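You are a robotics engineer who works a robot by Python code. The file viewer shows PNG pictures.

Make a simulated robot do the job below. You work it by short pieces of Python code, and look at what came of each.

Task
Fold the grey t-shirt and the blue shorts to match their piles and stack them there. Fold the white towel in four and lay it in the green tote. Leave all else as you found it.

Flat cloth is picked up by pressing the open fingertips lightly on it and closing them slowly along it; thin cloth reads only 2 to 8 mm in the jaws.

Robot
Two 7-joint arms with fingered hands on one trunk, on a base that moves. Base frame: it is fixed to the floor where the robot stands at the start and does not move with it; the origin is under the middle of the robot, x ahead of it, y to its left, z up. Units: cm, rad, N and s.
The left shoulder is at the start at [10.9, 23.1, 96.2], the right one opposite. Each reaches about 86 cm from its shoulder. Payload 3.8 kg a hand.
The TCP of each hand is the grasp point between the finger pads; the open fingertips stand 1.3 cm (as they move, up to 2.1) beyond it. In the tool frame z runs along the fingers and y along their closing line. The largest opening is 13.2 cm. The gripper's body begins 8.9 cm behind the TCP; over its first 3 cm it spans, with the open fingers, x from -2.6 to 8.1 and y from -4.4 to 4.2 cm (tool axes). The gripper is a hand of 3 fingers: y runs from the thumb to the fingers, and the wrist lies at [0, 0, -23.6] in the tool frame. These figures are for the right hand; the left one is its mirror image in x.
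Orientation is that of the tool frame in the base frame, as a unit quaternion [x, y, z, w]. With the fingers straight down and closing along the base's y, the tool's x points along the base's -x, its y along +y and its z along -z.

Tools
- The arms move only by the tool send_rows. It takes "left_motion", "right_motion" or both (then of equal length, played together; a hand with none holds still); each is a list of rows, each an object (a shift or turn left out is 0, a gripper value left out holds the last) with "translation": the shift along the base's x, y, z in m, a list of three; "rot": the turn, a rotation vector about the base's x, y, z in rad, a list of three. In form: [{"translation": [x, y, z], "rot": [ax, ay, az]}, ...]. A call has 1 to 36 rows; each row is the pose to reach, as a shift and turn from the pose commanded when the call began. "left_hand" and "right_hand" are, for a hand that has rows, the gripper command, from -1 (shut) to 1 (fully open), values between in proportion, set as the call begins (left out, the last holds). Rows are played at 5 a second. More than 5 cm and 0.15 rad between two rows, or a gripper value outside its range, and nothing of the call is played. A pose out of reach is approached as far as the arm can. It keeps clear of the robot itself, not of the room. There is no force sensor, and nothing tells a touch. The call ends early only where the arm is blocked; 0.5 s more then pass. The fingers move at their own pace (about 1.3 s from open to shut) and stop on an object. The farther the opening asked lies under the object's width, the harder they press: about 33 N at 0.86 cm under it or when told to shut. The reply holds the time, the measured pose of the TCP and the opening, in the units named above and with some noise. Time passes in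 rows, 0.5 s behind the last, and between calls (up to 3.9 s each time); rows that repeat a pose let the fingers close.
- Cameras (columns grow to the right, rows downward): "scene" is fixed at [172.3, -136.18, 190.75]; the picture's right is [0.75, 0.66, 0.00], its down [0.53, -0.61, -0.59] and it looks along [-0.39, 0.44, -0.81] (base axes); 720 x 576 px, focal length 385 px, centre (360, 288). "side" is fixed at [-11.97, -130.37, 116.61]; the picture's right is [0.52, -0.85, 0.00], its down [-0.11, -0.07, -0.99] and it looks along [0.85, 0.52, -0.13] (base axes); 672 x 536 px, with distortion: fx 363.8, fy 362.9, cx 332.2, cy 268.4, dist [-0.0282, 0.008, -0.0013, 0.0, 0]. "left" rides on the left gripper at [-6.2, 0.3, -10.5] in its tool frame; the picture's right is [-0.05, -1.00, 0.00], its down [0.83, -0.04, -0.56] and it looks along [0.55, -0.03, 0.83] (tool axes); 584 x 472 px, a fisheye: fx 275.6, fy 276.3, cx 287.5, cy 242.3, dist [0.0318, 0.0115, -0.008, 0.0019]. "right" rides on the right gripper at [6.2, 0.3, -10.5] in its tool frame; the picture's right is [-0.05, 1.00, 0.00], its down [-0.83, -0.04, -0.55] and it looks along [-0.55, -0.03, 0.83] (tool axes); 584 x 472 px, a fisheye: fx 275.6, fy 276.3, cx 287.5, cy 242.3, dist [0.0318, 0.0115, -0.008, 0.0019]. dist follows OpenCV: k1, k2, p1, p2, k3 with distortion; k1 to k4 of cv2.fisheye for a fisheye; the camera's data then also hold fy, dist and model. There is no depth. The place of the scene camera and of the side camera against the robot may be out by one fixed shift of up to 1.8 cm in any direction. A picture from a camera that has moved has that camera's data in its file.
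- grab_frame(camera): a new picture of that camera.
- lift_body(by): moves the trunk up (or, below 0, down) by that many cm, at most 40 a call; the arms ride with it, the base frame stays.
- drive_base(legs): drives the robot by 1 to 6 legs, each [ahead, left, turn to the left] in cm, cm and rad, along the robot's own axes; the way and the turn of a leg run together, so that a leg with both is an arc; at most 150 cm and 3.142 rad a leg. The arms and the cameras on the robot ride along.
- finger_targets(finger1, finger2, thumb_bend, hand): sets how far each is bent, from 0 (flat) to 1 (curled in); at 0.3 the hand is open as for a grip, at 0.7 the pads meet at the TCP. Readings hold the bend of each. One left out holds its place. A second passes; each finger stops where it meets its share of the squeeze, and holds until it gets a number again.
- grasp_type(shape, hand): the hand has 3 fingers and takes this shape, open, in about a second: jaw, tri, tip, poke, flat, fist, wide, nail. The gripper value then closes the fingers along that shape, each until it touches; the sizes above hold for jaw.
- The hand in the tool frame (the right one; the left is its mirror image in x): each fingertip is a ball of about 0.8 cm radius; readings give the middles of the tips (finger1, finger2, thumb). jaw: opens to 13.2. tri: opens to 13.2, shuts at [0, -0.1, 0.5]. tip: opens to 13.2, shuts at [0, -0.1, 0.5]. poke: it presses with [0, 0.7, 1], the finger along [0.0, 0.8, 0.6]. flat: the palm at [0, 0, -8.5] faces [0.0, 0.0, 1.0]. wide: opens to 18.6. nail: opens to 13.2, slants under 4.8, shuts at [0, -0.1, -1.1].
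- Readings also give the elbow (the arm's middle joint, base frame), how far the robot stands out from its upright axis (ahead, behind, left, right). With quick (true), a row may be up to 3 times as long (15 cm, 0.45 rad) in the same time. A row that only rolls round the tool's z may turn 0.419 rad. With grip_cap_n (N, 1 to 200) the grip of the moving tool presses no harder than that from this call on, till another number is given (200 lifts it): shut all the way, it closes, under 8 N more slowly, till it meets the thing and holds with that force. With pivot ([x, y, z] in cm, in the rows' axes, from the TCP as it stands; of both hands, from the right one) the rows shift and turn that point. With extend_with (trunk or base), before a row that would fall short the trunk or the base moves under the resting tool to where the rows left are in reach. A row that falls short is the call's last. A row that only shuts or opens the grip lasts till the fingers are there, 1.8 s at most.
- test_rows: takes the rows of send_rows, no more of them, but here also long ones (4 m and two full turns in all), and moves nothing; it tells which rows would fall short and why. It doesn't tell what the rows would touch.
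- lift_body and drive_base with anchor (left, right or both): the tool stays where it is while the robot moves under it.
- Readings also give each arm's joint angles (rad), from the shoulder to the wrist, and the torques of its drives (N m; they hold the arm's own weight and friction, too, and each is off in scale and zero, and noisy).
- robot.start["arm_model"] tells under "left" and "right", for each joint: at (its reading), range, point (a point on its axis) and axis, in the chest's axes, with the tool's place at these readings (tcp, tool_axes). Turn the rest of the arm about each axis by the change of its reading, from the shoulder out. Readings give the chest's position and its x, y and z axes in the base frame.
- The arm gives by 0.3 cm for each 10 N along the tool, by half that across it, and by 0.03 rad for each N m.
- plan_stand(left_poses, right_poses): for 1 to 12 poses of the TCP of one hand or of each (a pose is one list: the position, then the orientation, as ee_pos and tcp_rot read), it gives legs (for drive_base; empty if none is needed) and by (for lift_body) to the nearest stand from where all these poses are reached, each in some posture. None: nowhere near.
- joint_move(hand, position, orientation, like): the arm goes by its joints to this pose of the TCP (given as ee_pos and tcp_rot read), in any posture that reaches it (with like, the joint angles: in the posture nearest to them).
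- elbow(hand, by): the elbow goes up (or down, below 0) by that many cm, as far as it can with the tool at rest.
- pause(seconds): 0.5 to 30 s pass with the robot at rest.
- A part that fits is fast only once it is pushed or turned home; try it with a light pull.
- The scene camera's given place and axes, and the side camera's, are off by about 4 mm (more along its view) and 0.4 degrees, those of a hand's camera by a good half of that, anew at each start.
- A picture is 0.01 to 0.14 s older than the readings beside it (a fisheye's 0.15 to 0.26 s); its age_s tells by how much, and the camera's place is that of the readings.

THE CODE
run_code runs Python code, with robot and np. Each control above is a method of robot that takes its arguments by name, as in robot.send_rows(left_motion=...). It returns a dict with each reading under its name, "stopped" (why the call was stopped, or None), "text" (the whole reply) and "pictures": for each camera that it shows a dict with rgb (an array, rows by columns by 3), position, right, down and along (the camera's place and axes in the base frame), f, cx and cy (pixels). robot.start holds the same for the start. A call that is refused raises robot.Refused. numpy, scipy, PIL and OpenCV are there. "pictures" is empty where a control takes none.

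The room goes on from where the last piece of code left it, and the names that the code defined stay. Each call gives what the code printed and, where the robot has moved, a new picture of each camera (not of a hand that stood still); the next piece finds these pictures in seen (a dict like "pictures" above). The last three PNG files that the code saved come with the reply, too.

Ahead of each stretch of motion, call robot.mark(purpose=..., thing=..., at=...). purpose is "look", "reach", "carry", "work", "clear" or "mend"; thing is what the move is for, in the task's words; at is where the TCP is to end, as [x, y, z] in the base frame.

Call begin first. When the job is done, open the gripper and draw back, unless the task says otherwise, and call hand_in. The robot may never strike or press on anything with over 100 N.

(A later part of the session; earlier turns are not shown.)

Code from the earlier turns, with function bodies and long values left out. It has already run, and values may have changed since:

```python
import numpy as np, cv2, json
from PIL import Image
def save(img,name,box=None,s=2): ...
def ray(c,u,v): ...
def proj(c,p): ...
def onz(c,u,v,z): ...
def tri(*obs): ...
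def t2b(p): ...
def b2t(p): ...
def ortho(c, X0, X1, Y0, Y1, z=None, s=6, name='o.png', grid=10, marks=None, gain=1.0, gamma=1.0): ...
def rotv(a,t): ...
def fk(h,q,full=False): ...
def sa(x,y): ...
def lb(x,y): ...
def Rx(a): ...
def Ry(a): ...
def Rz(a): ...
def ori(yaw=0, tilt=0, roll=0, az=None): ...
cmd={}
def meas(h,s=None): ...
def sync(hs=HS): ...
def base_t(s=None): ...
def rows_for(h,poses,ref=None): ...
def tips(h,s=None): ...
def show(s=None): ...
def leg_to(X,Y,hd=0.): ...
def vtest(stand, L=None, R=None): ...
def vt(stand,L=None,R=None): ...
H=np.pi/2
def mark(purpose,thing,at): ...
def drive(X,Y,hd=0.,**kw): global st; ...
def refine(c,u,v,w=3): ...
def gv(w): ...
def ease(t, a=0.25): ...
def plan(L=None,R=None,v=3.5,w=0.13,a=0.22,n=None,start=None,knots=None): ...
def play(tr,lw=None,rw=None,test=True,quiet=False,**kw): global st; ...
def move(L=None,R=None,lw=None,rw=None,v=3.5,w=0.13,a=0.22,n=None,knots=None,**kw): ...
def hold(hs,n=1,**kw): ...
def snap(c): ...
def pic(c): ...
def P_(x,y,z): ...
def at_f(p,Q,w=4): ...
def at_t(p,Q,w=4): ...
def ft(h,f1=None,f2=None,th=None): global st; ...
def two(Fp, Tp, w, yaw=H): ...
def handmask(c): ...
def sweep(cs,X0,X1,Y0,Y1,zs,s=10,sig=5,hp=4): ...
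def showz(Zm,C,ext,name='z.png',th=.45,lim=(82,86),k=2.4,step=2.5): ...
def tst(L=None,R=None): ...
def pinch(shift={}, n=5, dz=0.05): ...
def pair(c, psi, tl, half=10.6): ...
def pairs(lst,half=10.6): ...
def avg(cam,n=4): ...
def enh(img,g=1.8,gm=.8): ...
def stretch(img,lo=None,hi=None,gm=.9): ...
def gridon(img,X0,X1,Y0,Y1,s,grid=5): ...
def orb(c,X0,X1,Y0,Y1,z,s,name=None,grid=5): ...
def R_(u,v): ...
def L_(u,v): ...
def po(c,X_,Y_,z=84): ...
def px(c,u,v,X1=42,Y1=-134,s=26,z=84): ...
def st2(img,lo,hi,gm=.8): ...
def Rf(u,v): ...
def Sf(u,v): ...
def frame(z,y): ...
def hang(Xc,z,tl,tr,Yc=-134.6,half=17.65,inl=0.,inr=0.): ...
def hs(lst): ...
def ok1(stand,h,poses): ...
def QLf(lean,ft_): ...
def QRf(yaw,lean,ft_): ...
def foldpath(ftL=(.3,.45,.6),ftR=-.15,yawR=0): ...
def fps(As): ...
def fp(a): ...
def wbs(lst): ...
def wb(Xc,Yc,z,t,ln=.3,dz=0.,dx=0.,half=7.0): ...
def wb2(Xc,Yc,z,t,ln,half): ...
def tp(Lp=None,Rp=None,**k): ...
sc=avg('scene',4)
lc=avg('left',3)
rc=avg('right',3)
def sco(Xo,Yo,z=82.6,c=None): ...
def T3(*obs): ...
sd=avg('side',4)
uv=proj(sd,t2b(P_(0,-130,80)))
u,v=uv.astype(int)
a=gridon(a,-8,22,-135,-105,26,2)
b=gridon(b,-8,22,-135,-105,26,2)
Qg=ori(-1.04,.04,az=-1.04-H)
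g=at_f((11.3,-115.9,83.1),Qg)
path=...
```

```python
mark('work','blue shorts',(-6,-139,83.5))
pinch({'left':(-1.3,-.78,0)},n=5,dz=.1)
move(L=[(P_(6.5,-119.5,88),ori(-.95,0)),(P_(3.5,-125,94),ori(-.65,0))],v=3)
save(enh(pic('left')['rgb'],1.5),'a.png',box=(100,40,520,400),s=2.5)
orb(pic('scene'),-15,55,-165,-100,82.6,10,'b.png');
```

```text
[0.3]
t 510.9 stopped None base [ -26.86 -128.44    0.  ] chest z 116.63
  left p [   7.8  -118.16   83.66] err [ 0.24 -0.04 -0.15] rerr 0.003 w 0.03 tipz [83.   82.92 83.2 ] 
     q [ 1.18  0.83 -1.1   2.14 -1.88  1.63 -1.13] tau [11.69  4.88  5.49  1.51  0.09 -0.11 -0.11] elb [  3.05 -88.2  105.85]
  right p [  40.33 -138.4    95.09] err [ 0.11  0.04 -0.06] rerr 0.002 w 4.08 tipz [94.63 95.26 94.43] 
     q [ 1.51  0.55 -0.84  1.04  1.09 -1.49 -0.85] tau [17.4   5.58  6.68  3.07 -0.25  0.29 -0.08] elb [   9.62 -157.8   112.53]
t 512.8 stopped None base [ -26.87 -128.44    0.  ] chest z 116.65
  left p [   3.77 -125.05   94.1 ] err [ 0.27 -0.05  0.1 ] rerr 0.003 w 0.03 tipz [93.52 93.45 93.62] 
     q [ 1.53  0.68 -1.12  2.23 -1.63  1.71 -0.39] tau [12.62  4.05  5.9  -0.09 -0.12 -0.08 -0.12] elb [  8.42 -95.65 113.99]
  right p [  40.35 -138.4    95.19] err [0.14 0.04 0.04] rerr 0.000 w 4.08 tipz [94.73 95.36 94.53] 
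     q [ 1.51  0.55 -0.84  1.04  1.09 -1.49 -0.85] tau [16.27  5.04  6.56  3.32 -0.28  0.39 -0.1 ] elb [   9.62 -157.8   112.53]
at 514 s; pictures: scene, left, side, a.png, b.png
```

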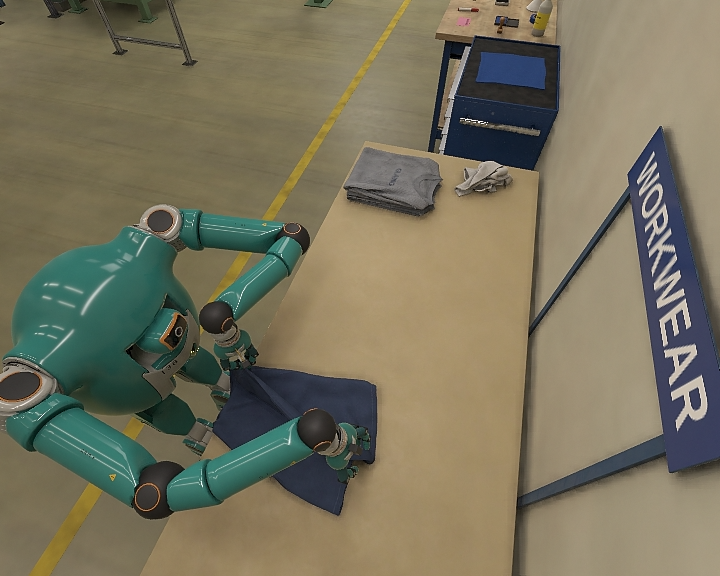

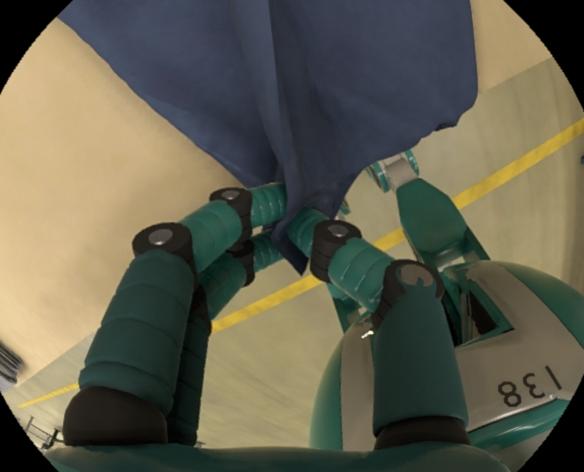

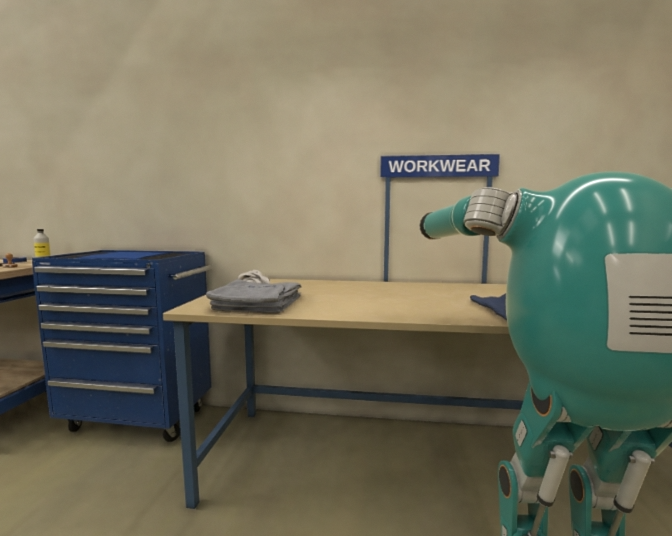

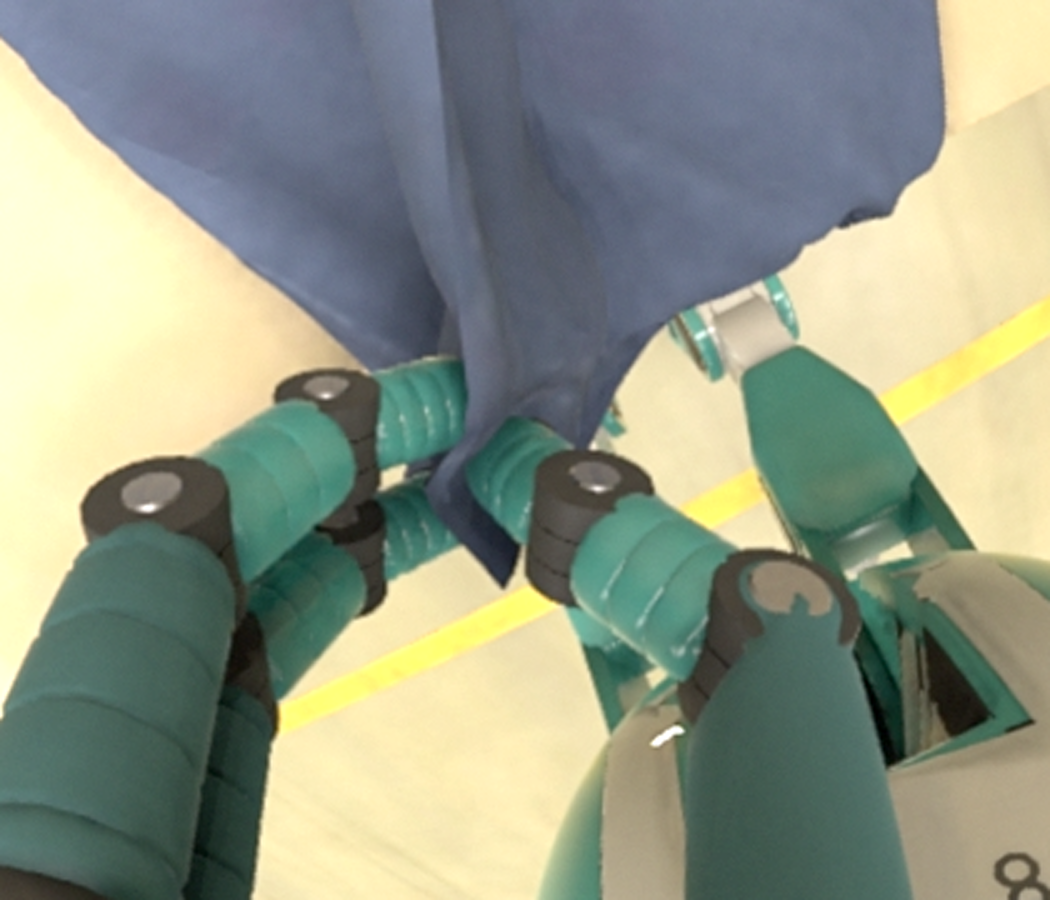

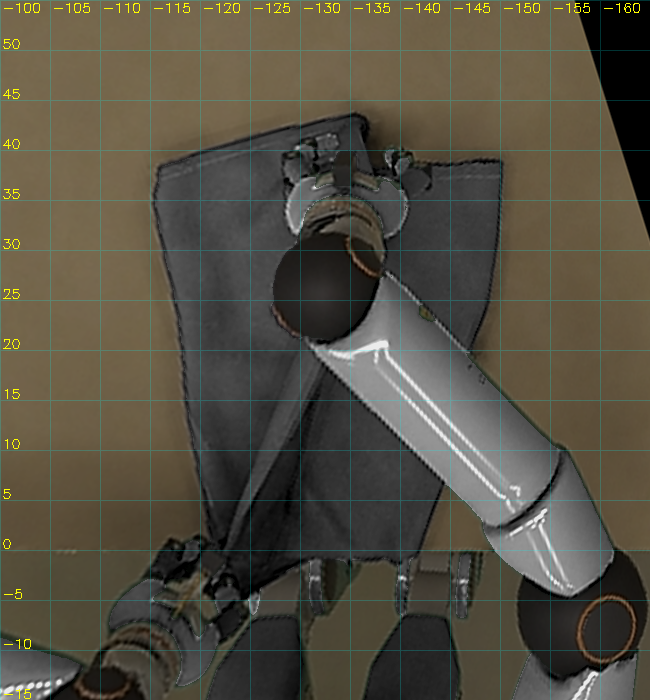

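```python
path=[(P_(-1.5,-132,94),Rx(.1)@ori(-.4,0)),(P_(-5.2,-138.3,88),Rx(.25)@ori(-.2,0)),(P_(-6,-139.3,83.5),Rx(.3)@ori(-.15,0))]
print(tp(path))
move(L=path,v=2.8)
save(enh(pic('left')['rgb'],1.5),'a.png',s=2)
orb(pic('scene'),-15,55,-165,-100,82.6,10,'b.png')
save(enh(snap('right')['rgb']),'c.png',box=(80,0,560,260),s=3)
```

```text
(9, 'every row is in reach')
t 516.6 stopped None base [ -26.86 -128.44    0.  ] chest z 116.6
  left p [  -5.92 -139.36   83.34] err [ 0.08 -0.06 -0.16] rerr 0.004 w 0.03 tipz [82.87 82.89 82.62] 
     q [ 1.73 -0.05 -1.53  1.68 -1.61  1.64  0.36] tau [11.    1.93  6.33  0.88  0.06  0.01 -0.05] elb [   5.87 -119.66  112.29]
  right p [  40.35 -138.4    95.06] err [ 0.14  0.04 -0.09] rerr 0.002 w 4.08 tipz [94.6  95.23 94.4 ] 
     q [ 1.51  0.55 -0.84  1.04  1.09 -1.49 -0.85] tau [16.52  5.97  6.68  3.73 -0.16  0.3  -0.09] elb [   9.21 -157.84  112.15]
at 517 s; pictures: scene, left, side, a.png, b.png, c.png
```

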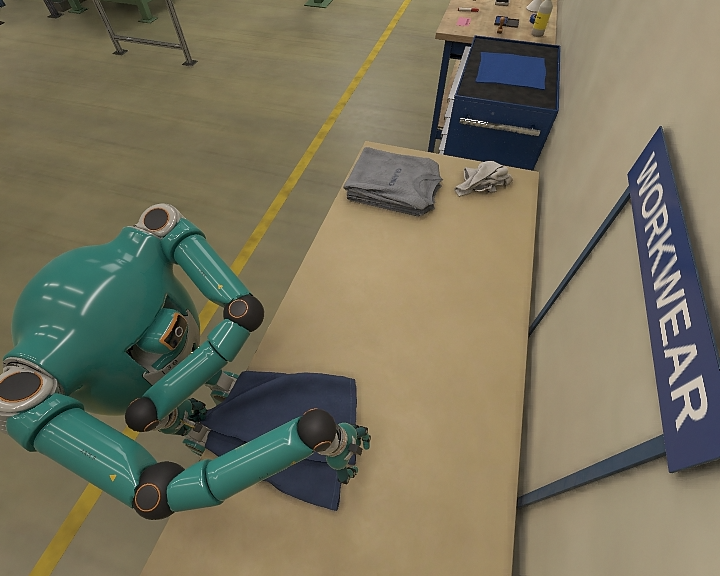

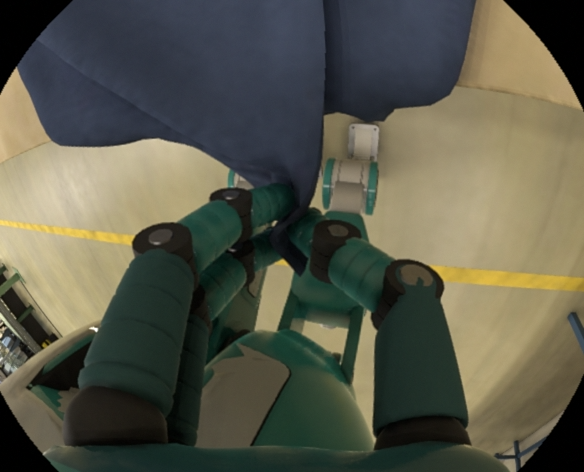

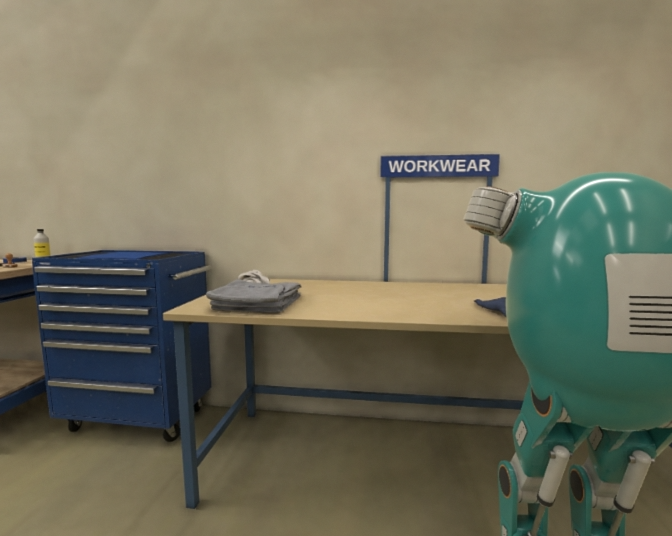

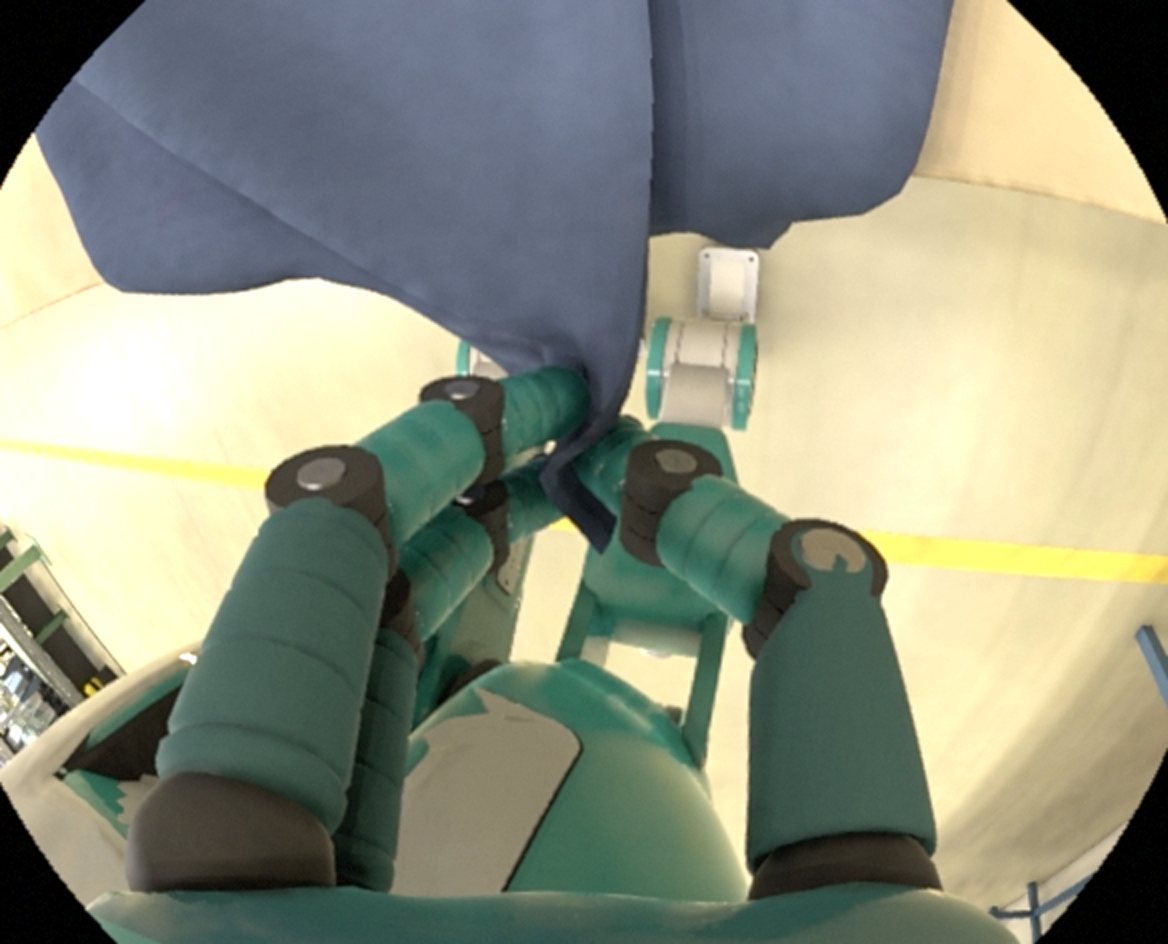

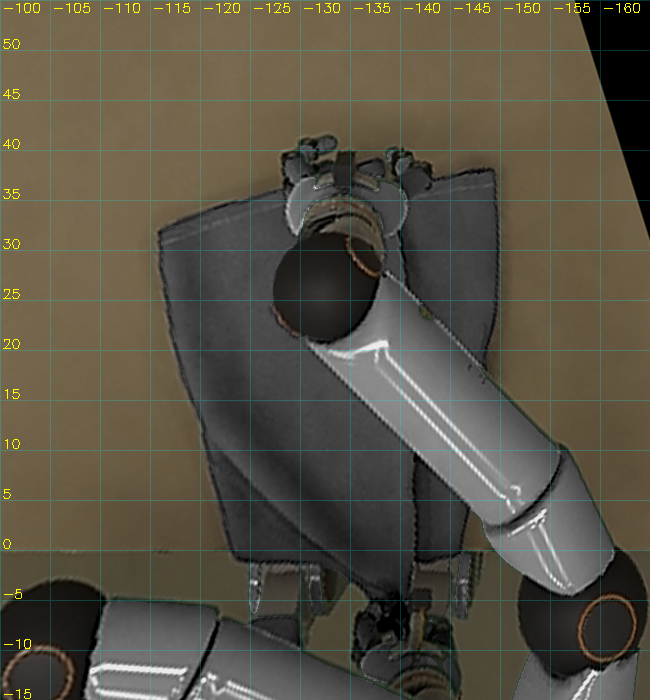

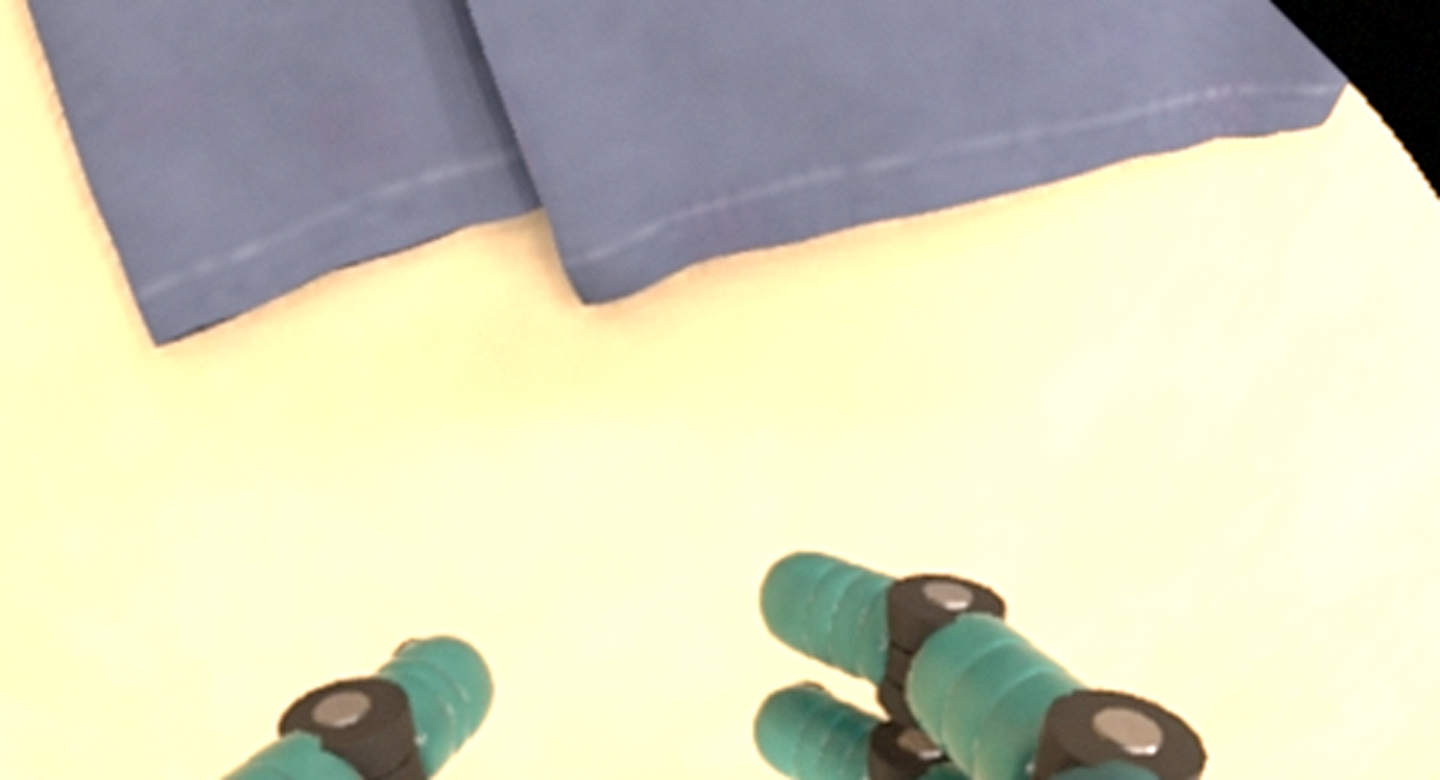

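```python
sc=avg('scene',4); lc=avg('left',3); rc=avg('right',3)
print('inner hem',T3(sco(32,-115.9),(rc,80+1322/3,124/3)))
print('bottom corner',T3(sco(38.2,-149.5),(rc,80+158/3,345/3)))
for z in (82.6,83.5,84.5): print(z,b2t(onz(rc,276.7,101,z)))
a=ortho(rc,15,50,-155,-110,z=83,s=20,name=None,grid=0,gain=1.6,gamma=.85); a=gridon(a,15,50,-155,-110,20,2)
Image.fromarray(a).save('a.png')
a=ortho(lc,-15,20,-155,-110,z=83,s=20,name=None,grid=0,gain=1.6,gamma=.85); a=gridon(a,-15,20,-155,-110,20,2)
Image.fromarray(a).save('b.png')
```

```text
inner hem (array([  32.27, -116.07,   82.84]), array([0.25, 0.25]))
bottom corner (array([  38.32, -149.37,   82.33]), array([0.17, 0.17]))
82.6 [  39.31 -137.78   82.6 ]
83.5 [  38.96 -137.83   83.5 ]
84.5 [  38.57 -137.88   84.5 ]
at 517 s; pictures: a.png, b.png
```

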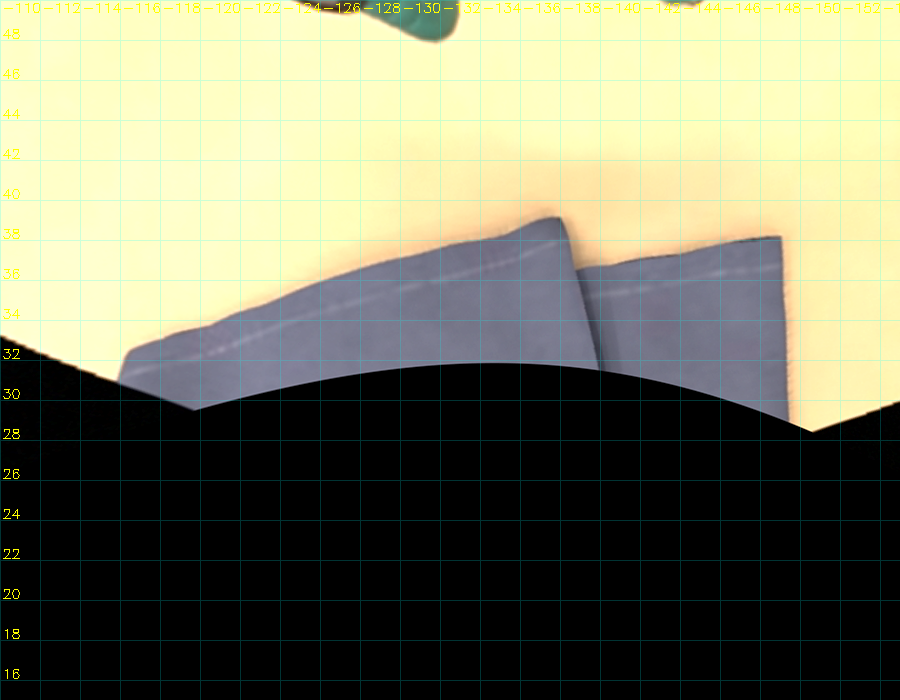

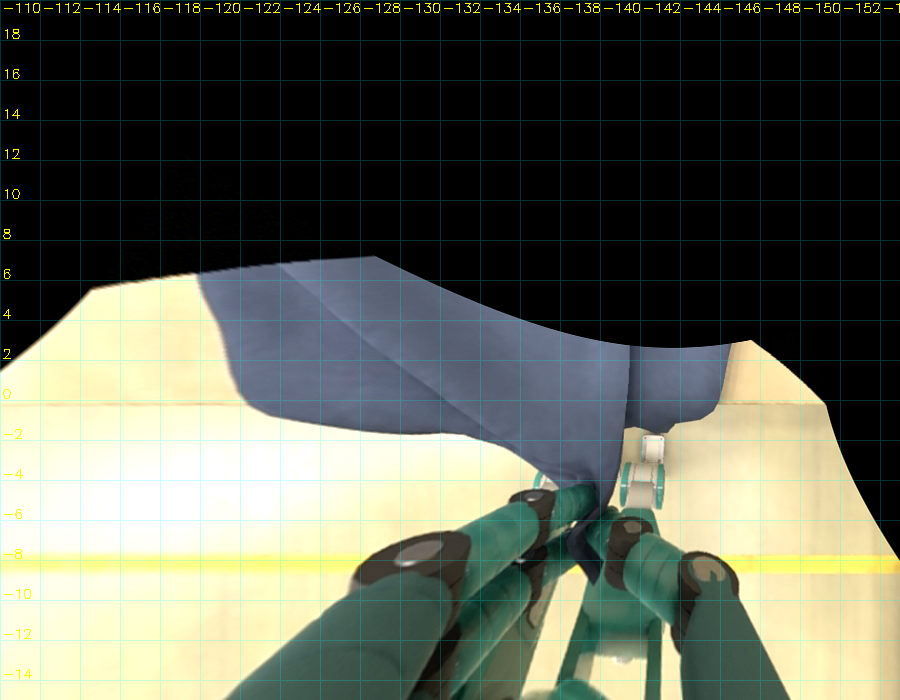

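```python
for ft in (.1,.15,.2,.25):
    Qg=ori(.3,ft,az=.3)
    g=at_t((38.15,-139.7,83.12),Qg)
    print(ft,g[0],tst(R=[g,(P_(36.8,-138,92),ori(.25,.25,az=0)),(P_(36.5,-147.6,84.5),Rx(.3)@ori(.2,.25,az=0))]))
```

```text
0.1 [  37.25 -136.94   83.55] every row is in reach
0.15 [  37.23 -136.95   83.55] every row is in reach
0.2 [  37.21 -136.95   83.54] every row is in reach
0.25 [  37.19 -136.96   83.54] every row is in reach
at 517 s; pictures: scene, side
```

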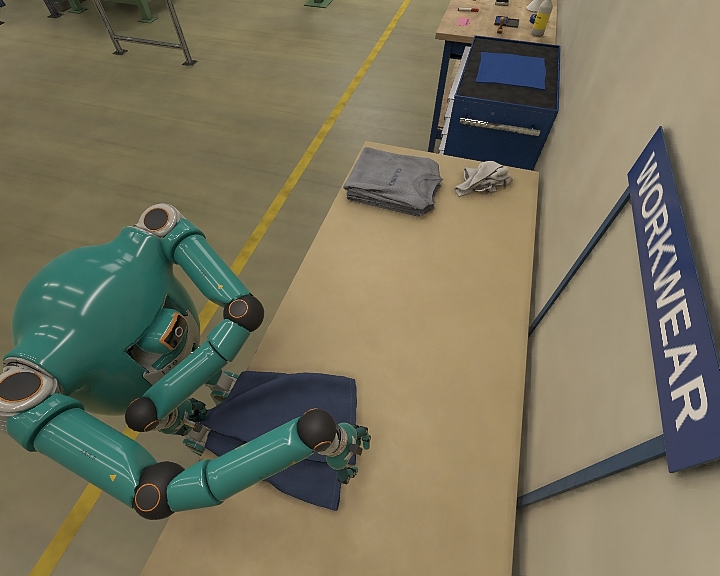

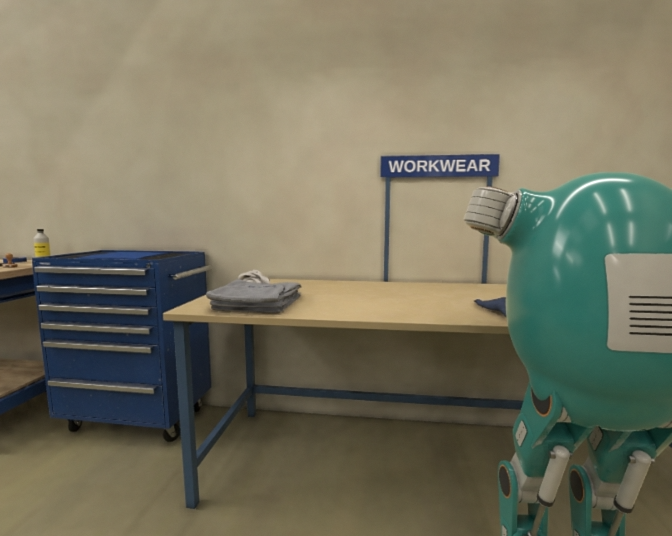

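```python
Qg=ori(.3,.12,roll=0,az=.3)
Qg=Rz(.3)@Rx(.05)@Rz(-.3)@Qg
g=at_t((38.05,-139.7,83.15),Qg)
print(g[0]+np.array([[1.2,2.85,.5],[-1.2,2.85,.5]])@Qg.T)
mark('reach','blue shorts',g[0])
move(R=[g],v=2.5,rw=4)
print(tips('right'))
save(enh(pic('right')['rgb'],1.5),'a.png',box=(120,40,480,340),s=3)
```

```text
[[  35.22 -134.55   83.22]
 [  37.5  -133.86   83.51]]
t 519.0 stopped None base [ -26.86 -128.44    0.  ] chest z 116.6
  left p [  -5.98 -139.37   83.33] err [ 0.02 -0.07 -0.17] rerr 0.005 w 0.03 tipz [82.86 82.88 82.61] 
     q [ 1.73 -0.05 -1.53  1.68 -1.61  1.64  0.36] tau [11.34  2.21  6.6   0.56  0.15  0.15 -0.1 ] elb [   5.87 -119.66  112.29]
  right p [  37.11 -136.77   83.8 ] err [-0.04  0.19  0.08] rerr 0.005 w 4.04 tipz [83.28 83.6  83.27] 
     q [ 1.44  0.39 -0.91  0.79  1.14 -1.44 -1.26] tau [14.48  4.77  4.04  3.16 -0.16 -0.27 -0.15] elb [   9.14 -153.62  108.4 ]
[[  35.25 -134.54   83.28]
 [  37.47 -133.73   83.6 ]
 [  38.05 -139.5    83.27]]
at 519 s; pictures: scene, right, side, a.png
```

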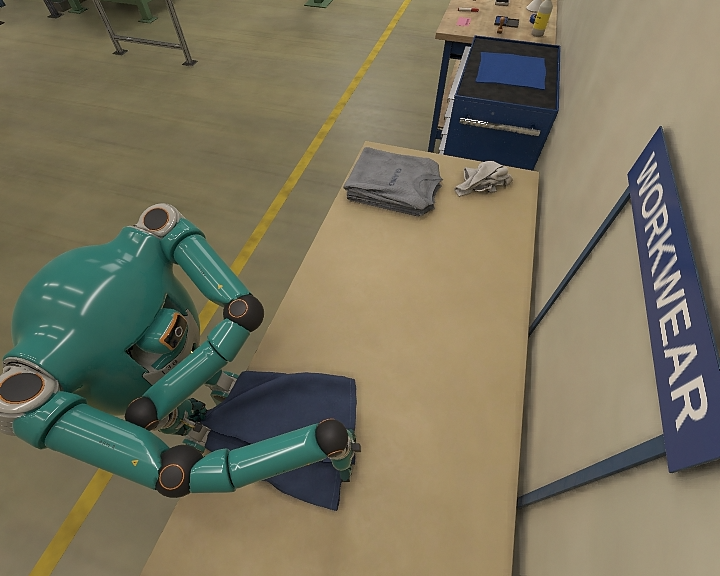

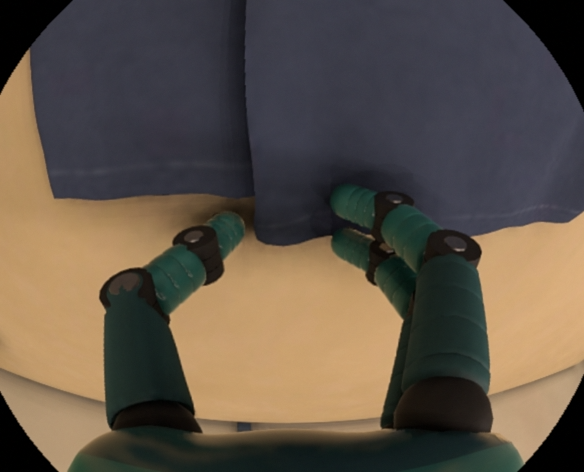

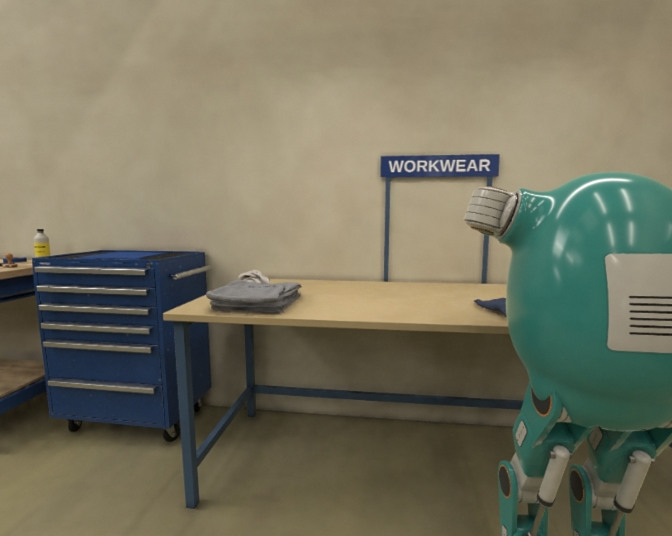

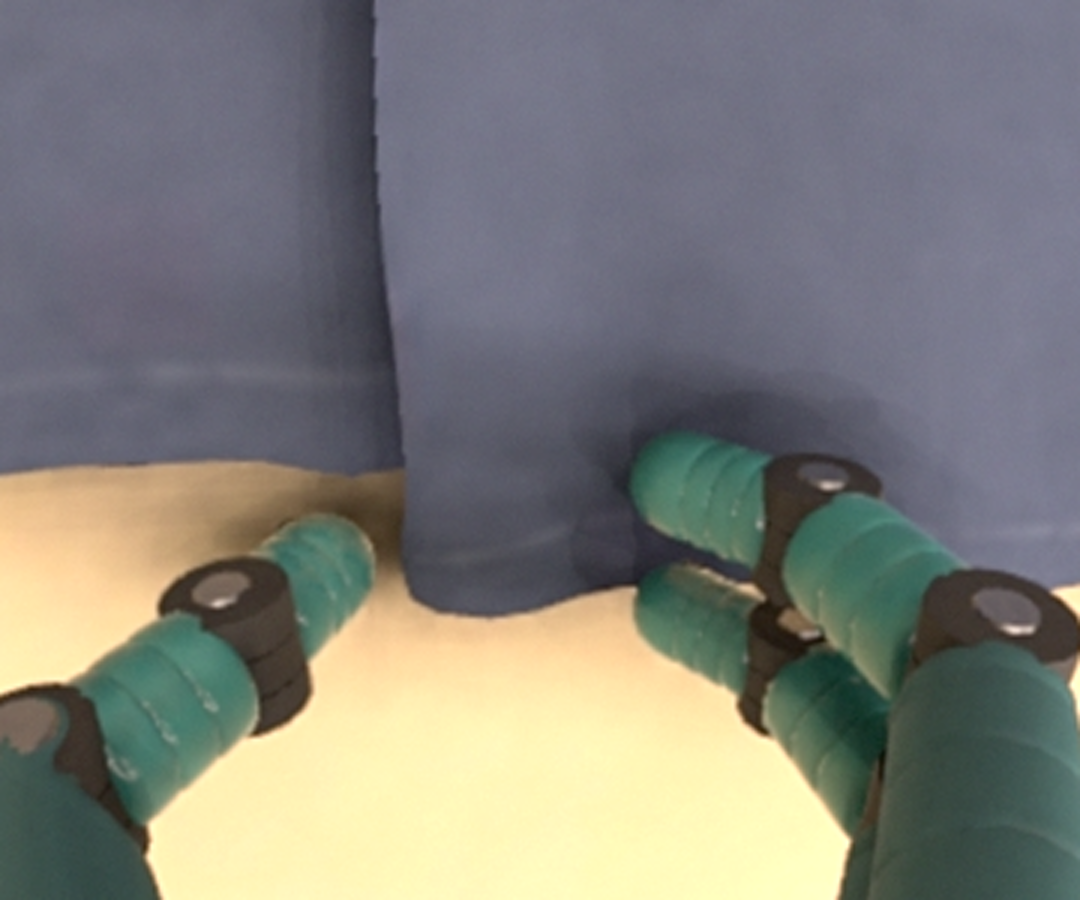

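```python
mark('work','blue shorts',(36.5,-147.6,84.5))
pinch({'right':(-.35,.5,0)},n=5,dz=-.08)
move(R=[(P_(36.7,-136.8,87.5),ori(.28,.17,az=0)),(P_(36.6,-138.3,91.5),Rx(.1)@ori(.25,.22,az=0))],L=[(P_(-6,-139.5,85.5),cmd['left'][1]),(P_(-6,-140,88),cmd['left'][1])],v=2.5)
save(enh(pic('right')['rgb'],1.5),'a.png',s=2)
orb(pic('scene'),-15,55,-165,-100,82.6,10,'b.png');
```

```text
[0.48]
t 521.2 stopped None base [ -26.86 -128.44    0.  ] chest z 116.59
  left p [  -5.91 -139.43   83.41] err [ 0.09 -0.13 -0.09] rerr 0.005 w 0.03 tipz [82.94 82.96 82.69] 
     q [ 1.73 -0.05 -1.53  1.68 -1.61  1.64  0.37] tau [12.01  2.95  6.81  0.73  0.13  0.18 -0.08] elb [   5.87 -119.66  112.29]
  right p [  36.87 -136.25   83.86] err [0.06 0.22 0.22] rerr 0.005 w 0.01 tipz [83.46 83.45 83.42] 
     q [ 1.44  0.39 -0.91  0.81  1.14 -1.45 -1.24] tau [13.7   4.9   3.98  3.29 -0.57 -0.13 -0.01] elb [   8.88 -153.84  108.26]
t 522.7 stopped None base [ -26.87 -128.44    0.  ] chest z 116.63
  left p [  -6.   -140.16   87.82] err [ 0.   -0.16 -0.18] rerr 0.005 w 0.03 tipz [87.35 87.37 87.1 ] 
     q [ 1.8  -0.04 -1.44  1.69 -1.53  1.7   0.38] tau [12.17  3.88  7.18  0.38  0.22  0.25 -0.12] elb [   6.28 -120.12  114.74]
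  right p [  36.49 -138.19   91.42] err [-0.11  0.11 -0.08] rerr 0.003 w 0.01 tipz [90.89 91.16 91.03] 
     q [ 1.43  0.58 -0.87  1.17  1.13 -1.52 -1.03] tau [16.38  6.14  7.11  3.13 -0.13  0.33 -0.05] elb [   8.46 -159.61  110.05]
at 523 s; pictures: scene, right, left, side, a.png, b.png
```

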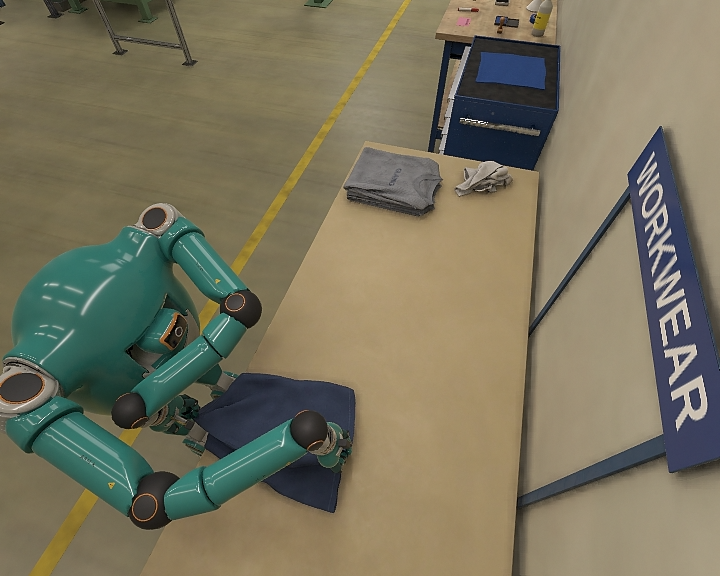

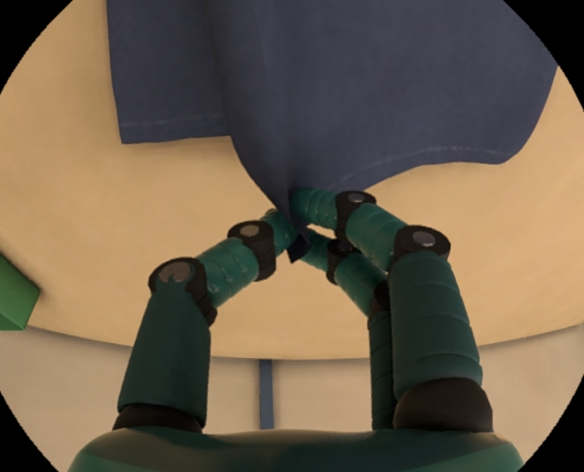

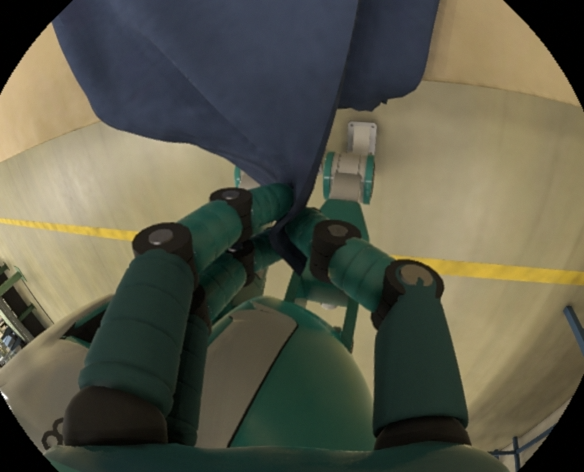

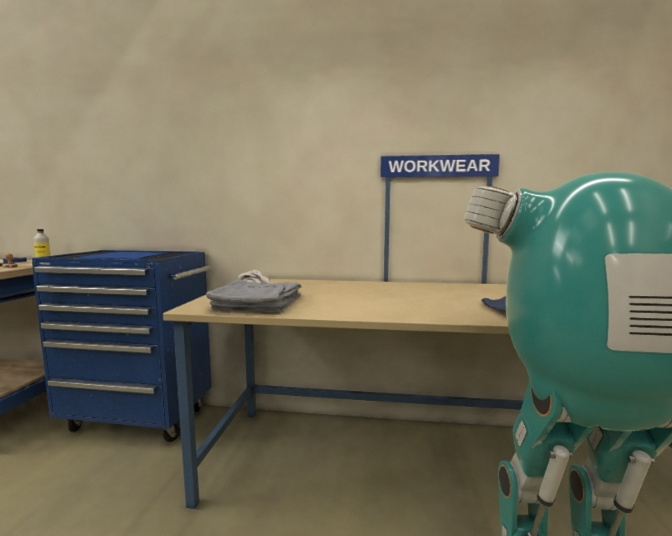

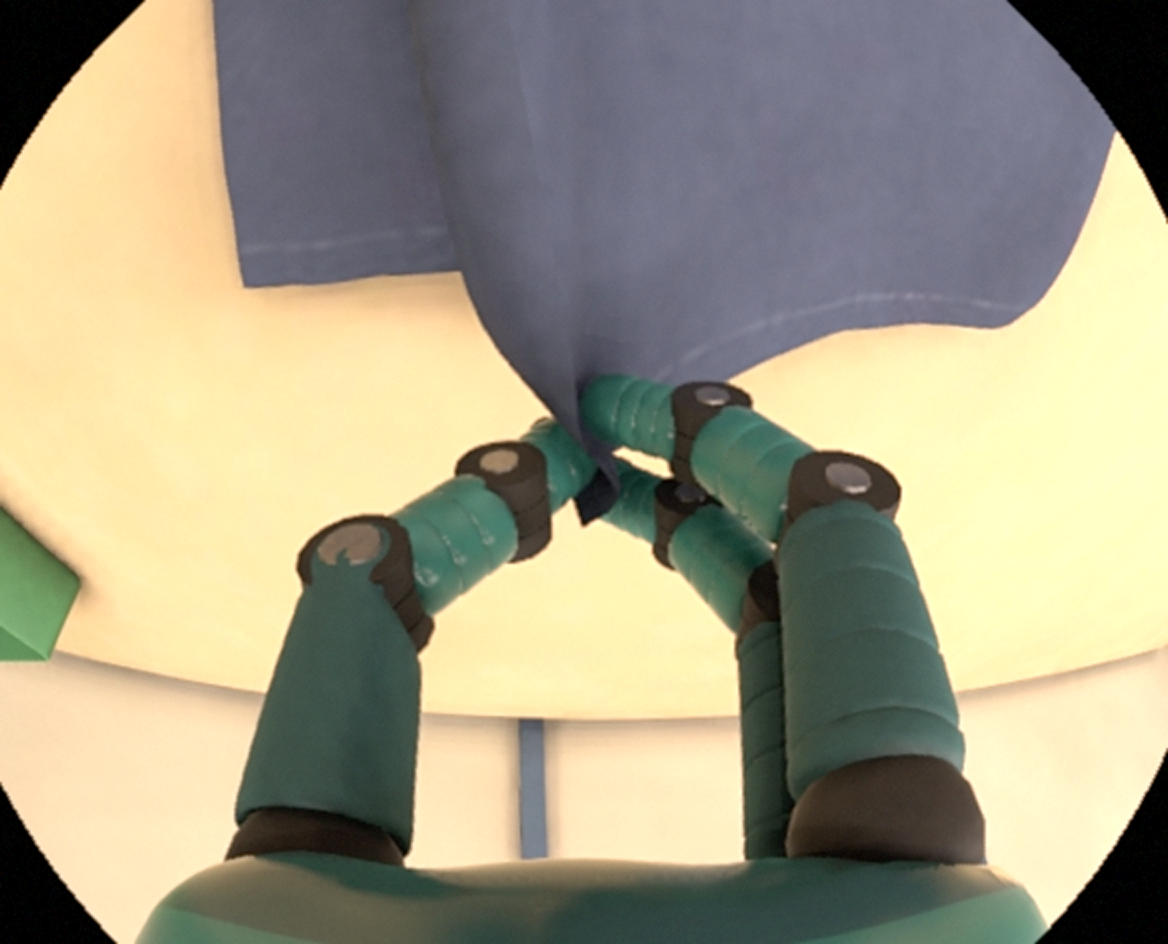

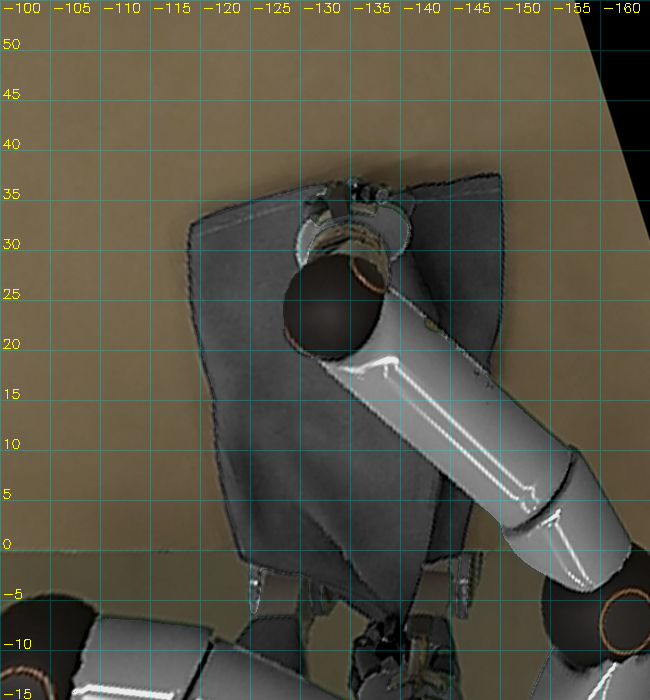

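```python
Rp=[(P_(36.5,-144,91),Rx(.25)@ori(.2,.22,az=0)),(P_(36.4,-149.0,85.3),Rx(.45)@ori(.15,.22,az=0))]
Lp=[(P_(-6.2,-141.3,87),cmd['left'][1]),(P_(-6.4,-142.3,83.8),cmd['left'][1])]
print(tp(Lp,Rp))
move(L=Lp,R=Rp,v=2.2)
save(enh(pic('right')['rgb'],1.5),'a.png',s=2)
orb(pic('scene'),-15,55,-165,-100,82.6,10,'b.png')
save(enh(pic('left')['rgb'],1.5),'c.png',s=2)
```

```text
(5, 'every row is in reach')
t 524.9 stopped None base [ -26.87 -128.44    0.  ] chest z 116.64
  left p [  -6.26 -142.32   83.67] err [ 0.14 -0.02 -0.13] rerr 0.005 w 0.03 tipz [83.2  83.22 82.95] 
     q [ 1.76 -0.14 -1.51  1.55 -1.59  1.64  0.33] tau [10.98  2.66  6.33  0.79 -0.03  0.14 -0.06] elb [   4.51 -121.89  112.25]
  right p [  36.52 -148.94   85.42] err [0.12 0.06 0.12] rerr 0.005 w 0.01 tipz [85.2  85.52 84.96] 
     q [ 1.1   0.77 -0.61  1.15  1.38 -1.29 -1.3 ] tau [14.34  8.96  6.83  4.32 -0.08  0.35 -0.07] elb [   2.97 -168.12  104.56]
at 525 s; pictures: scene, right, left, side, a.png, b.png, c.png
```

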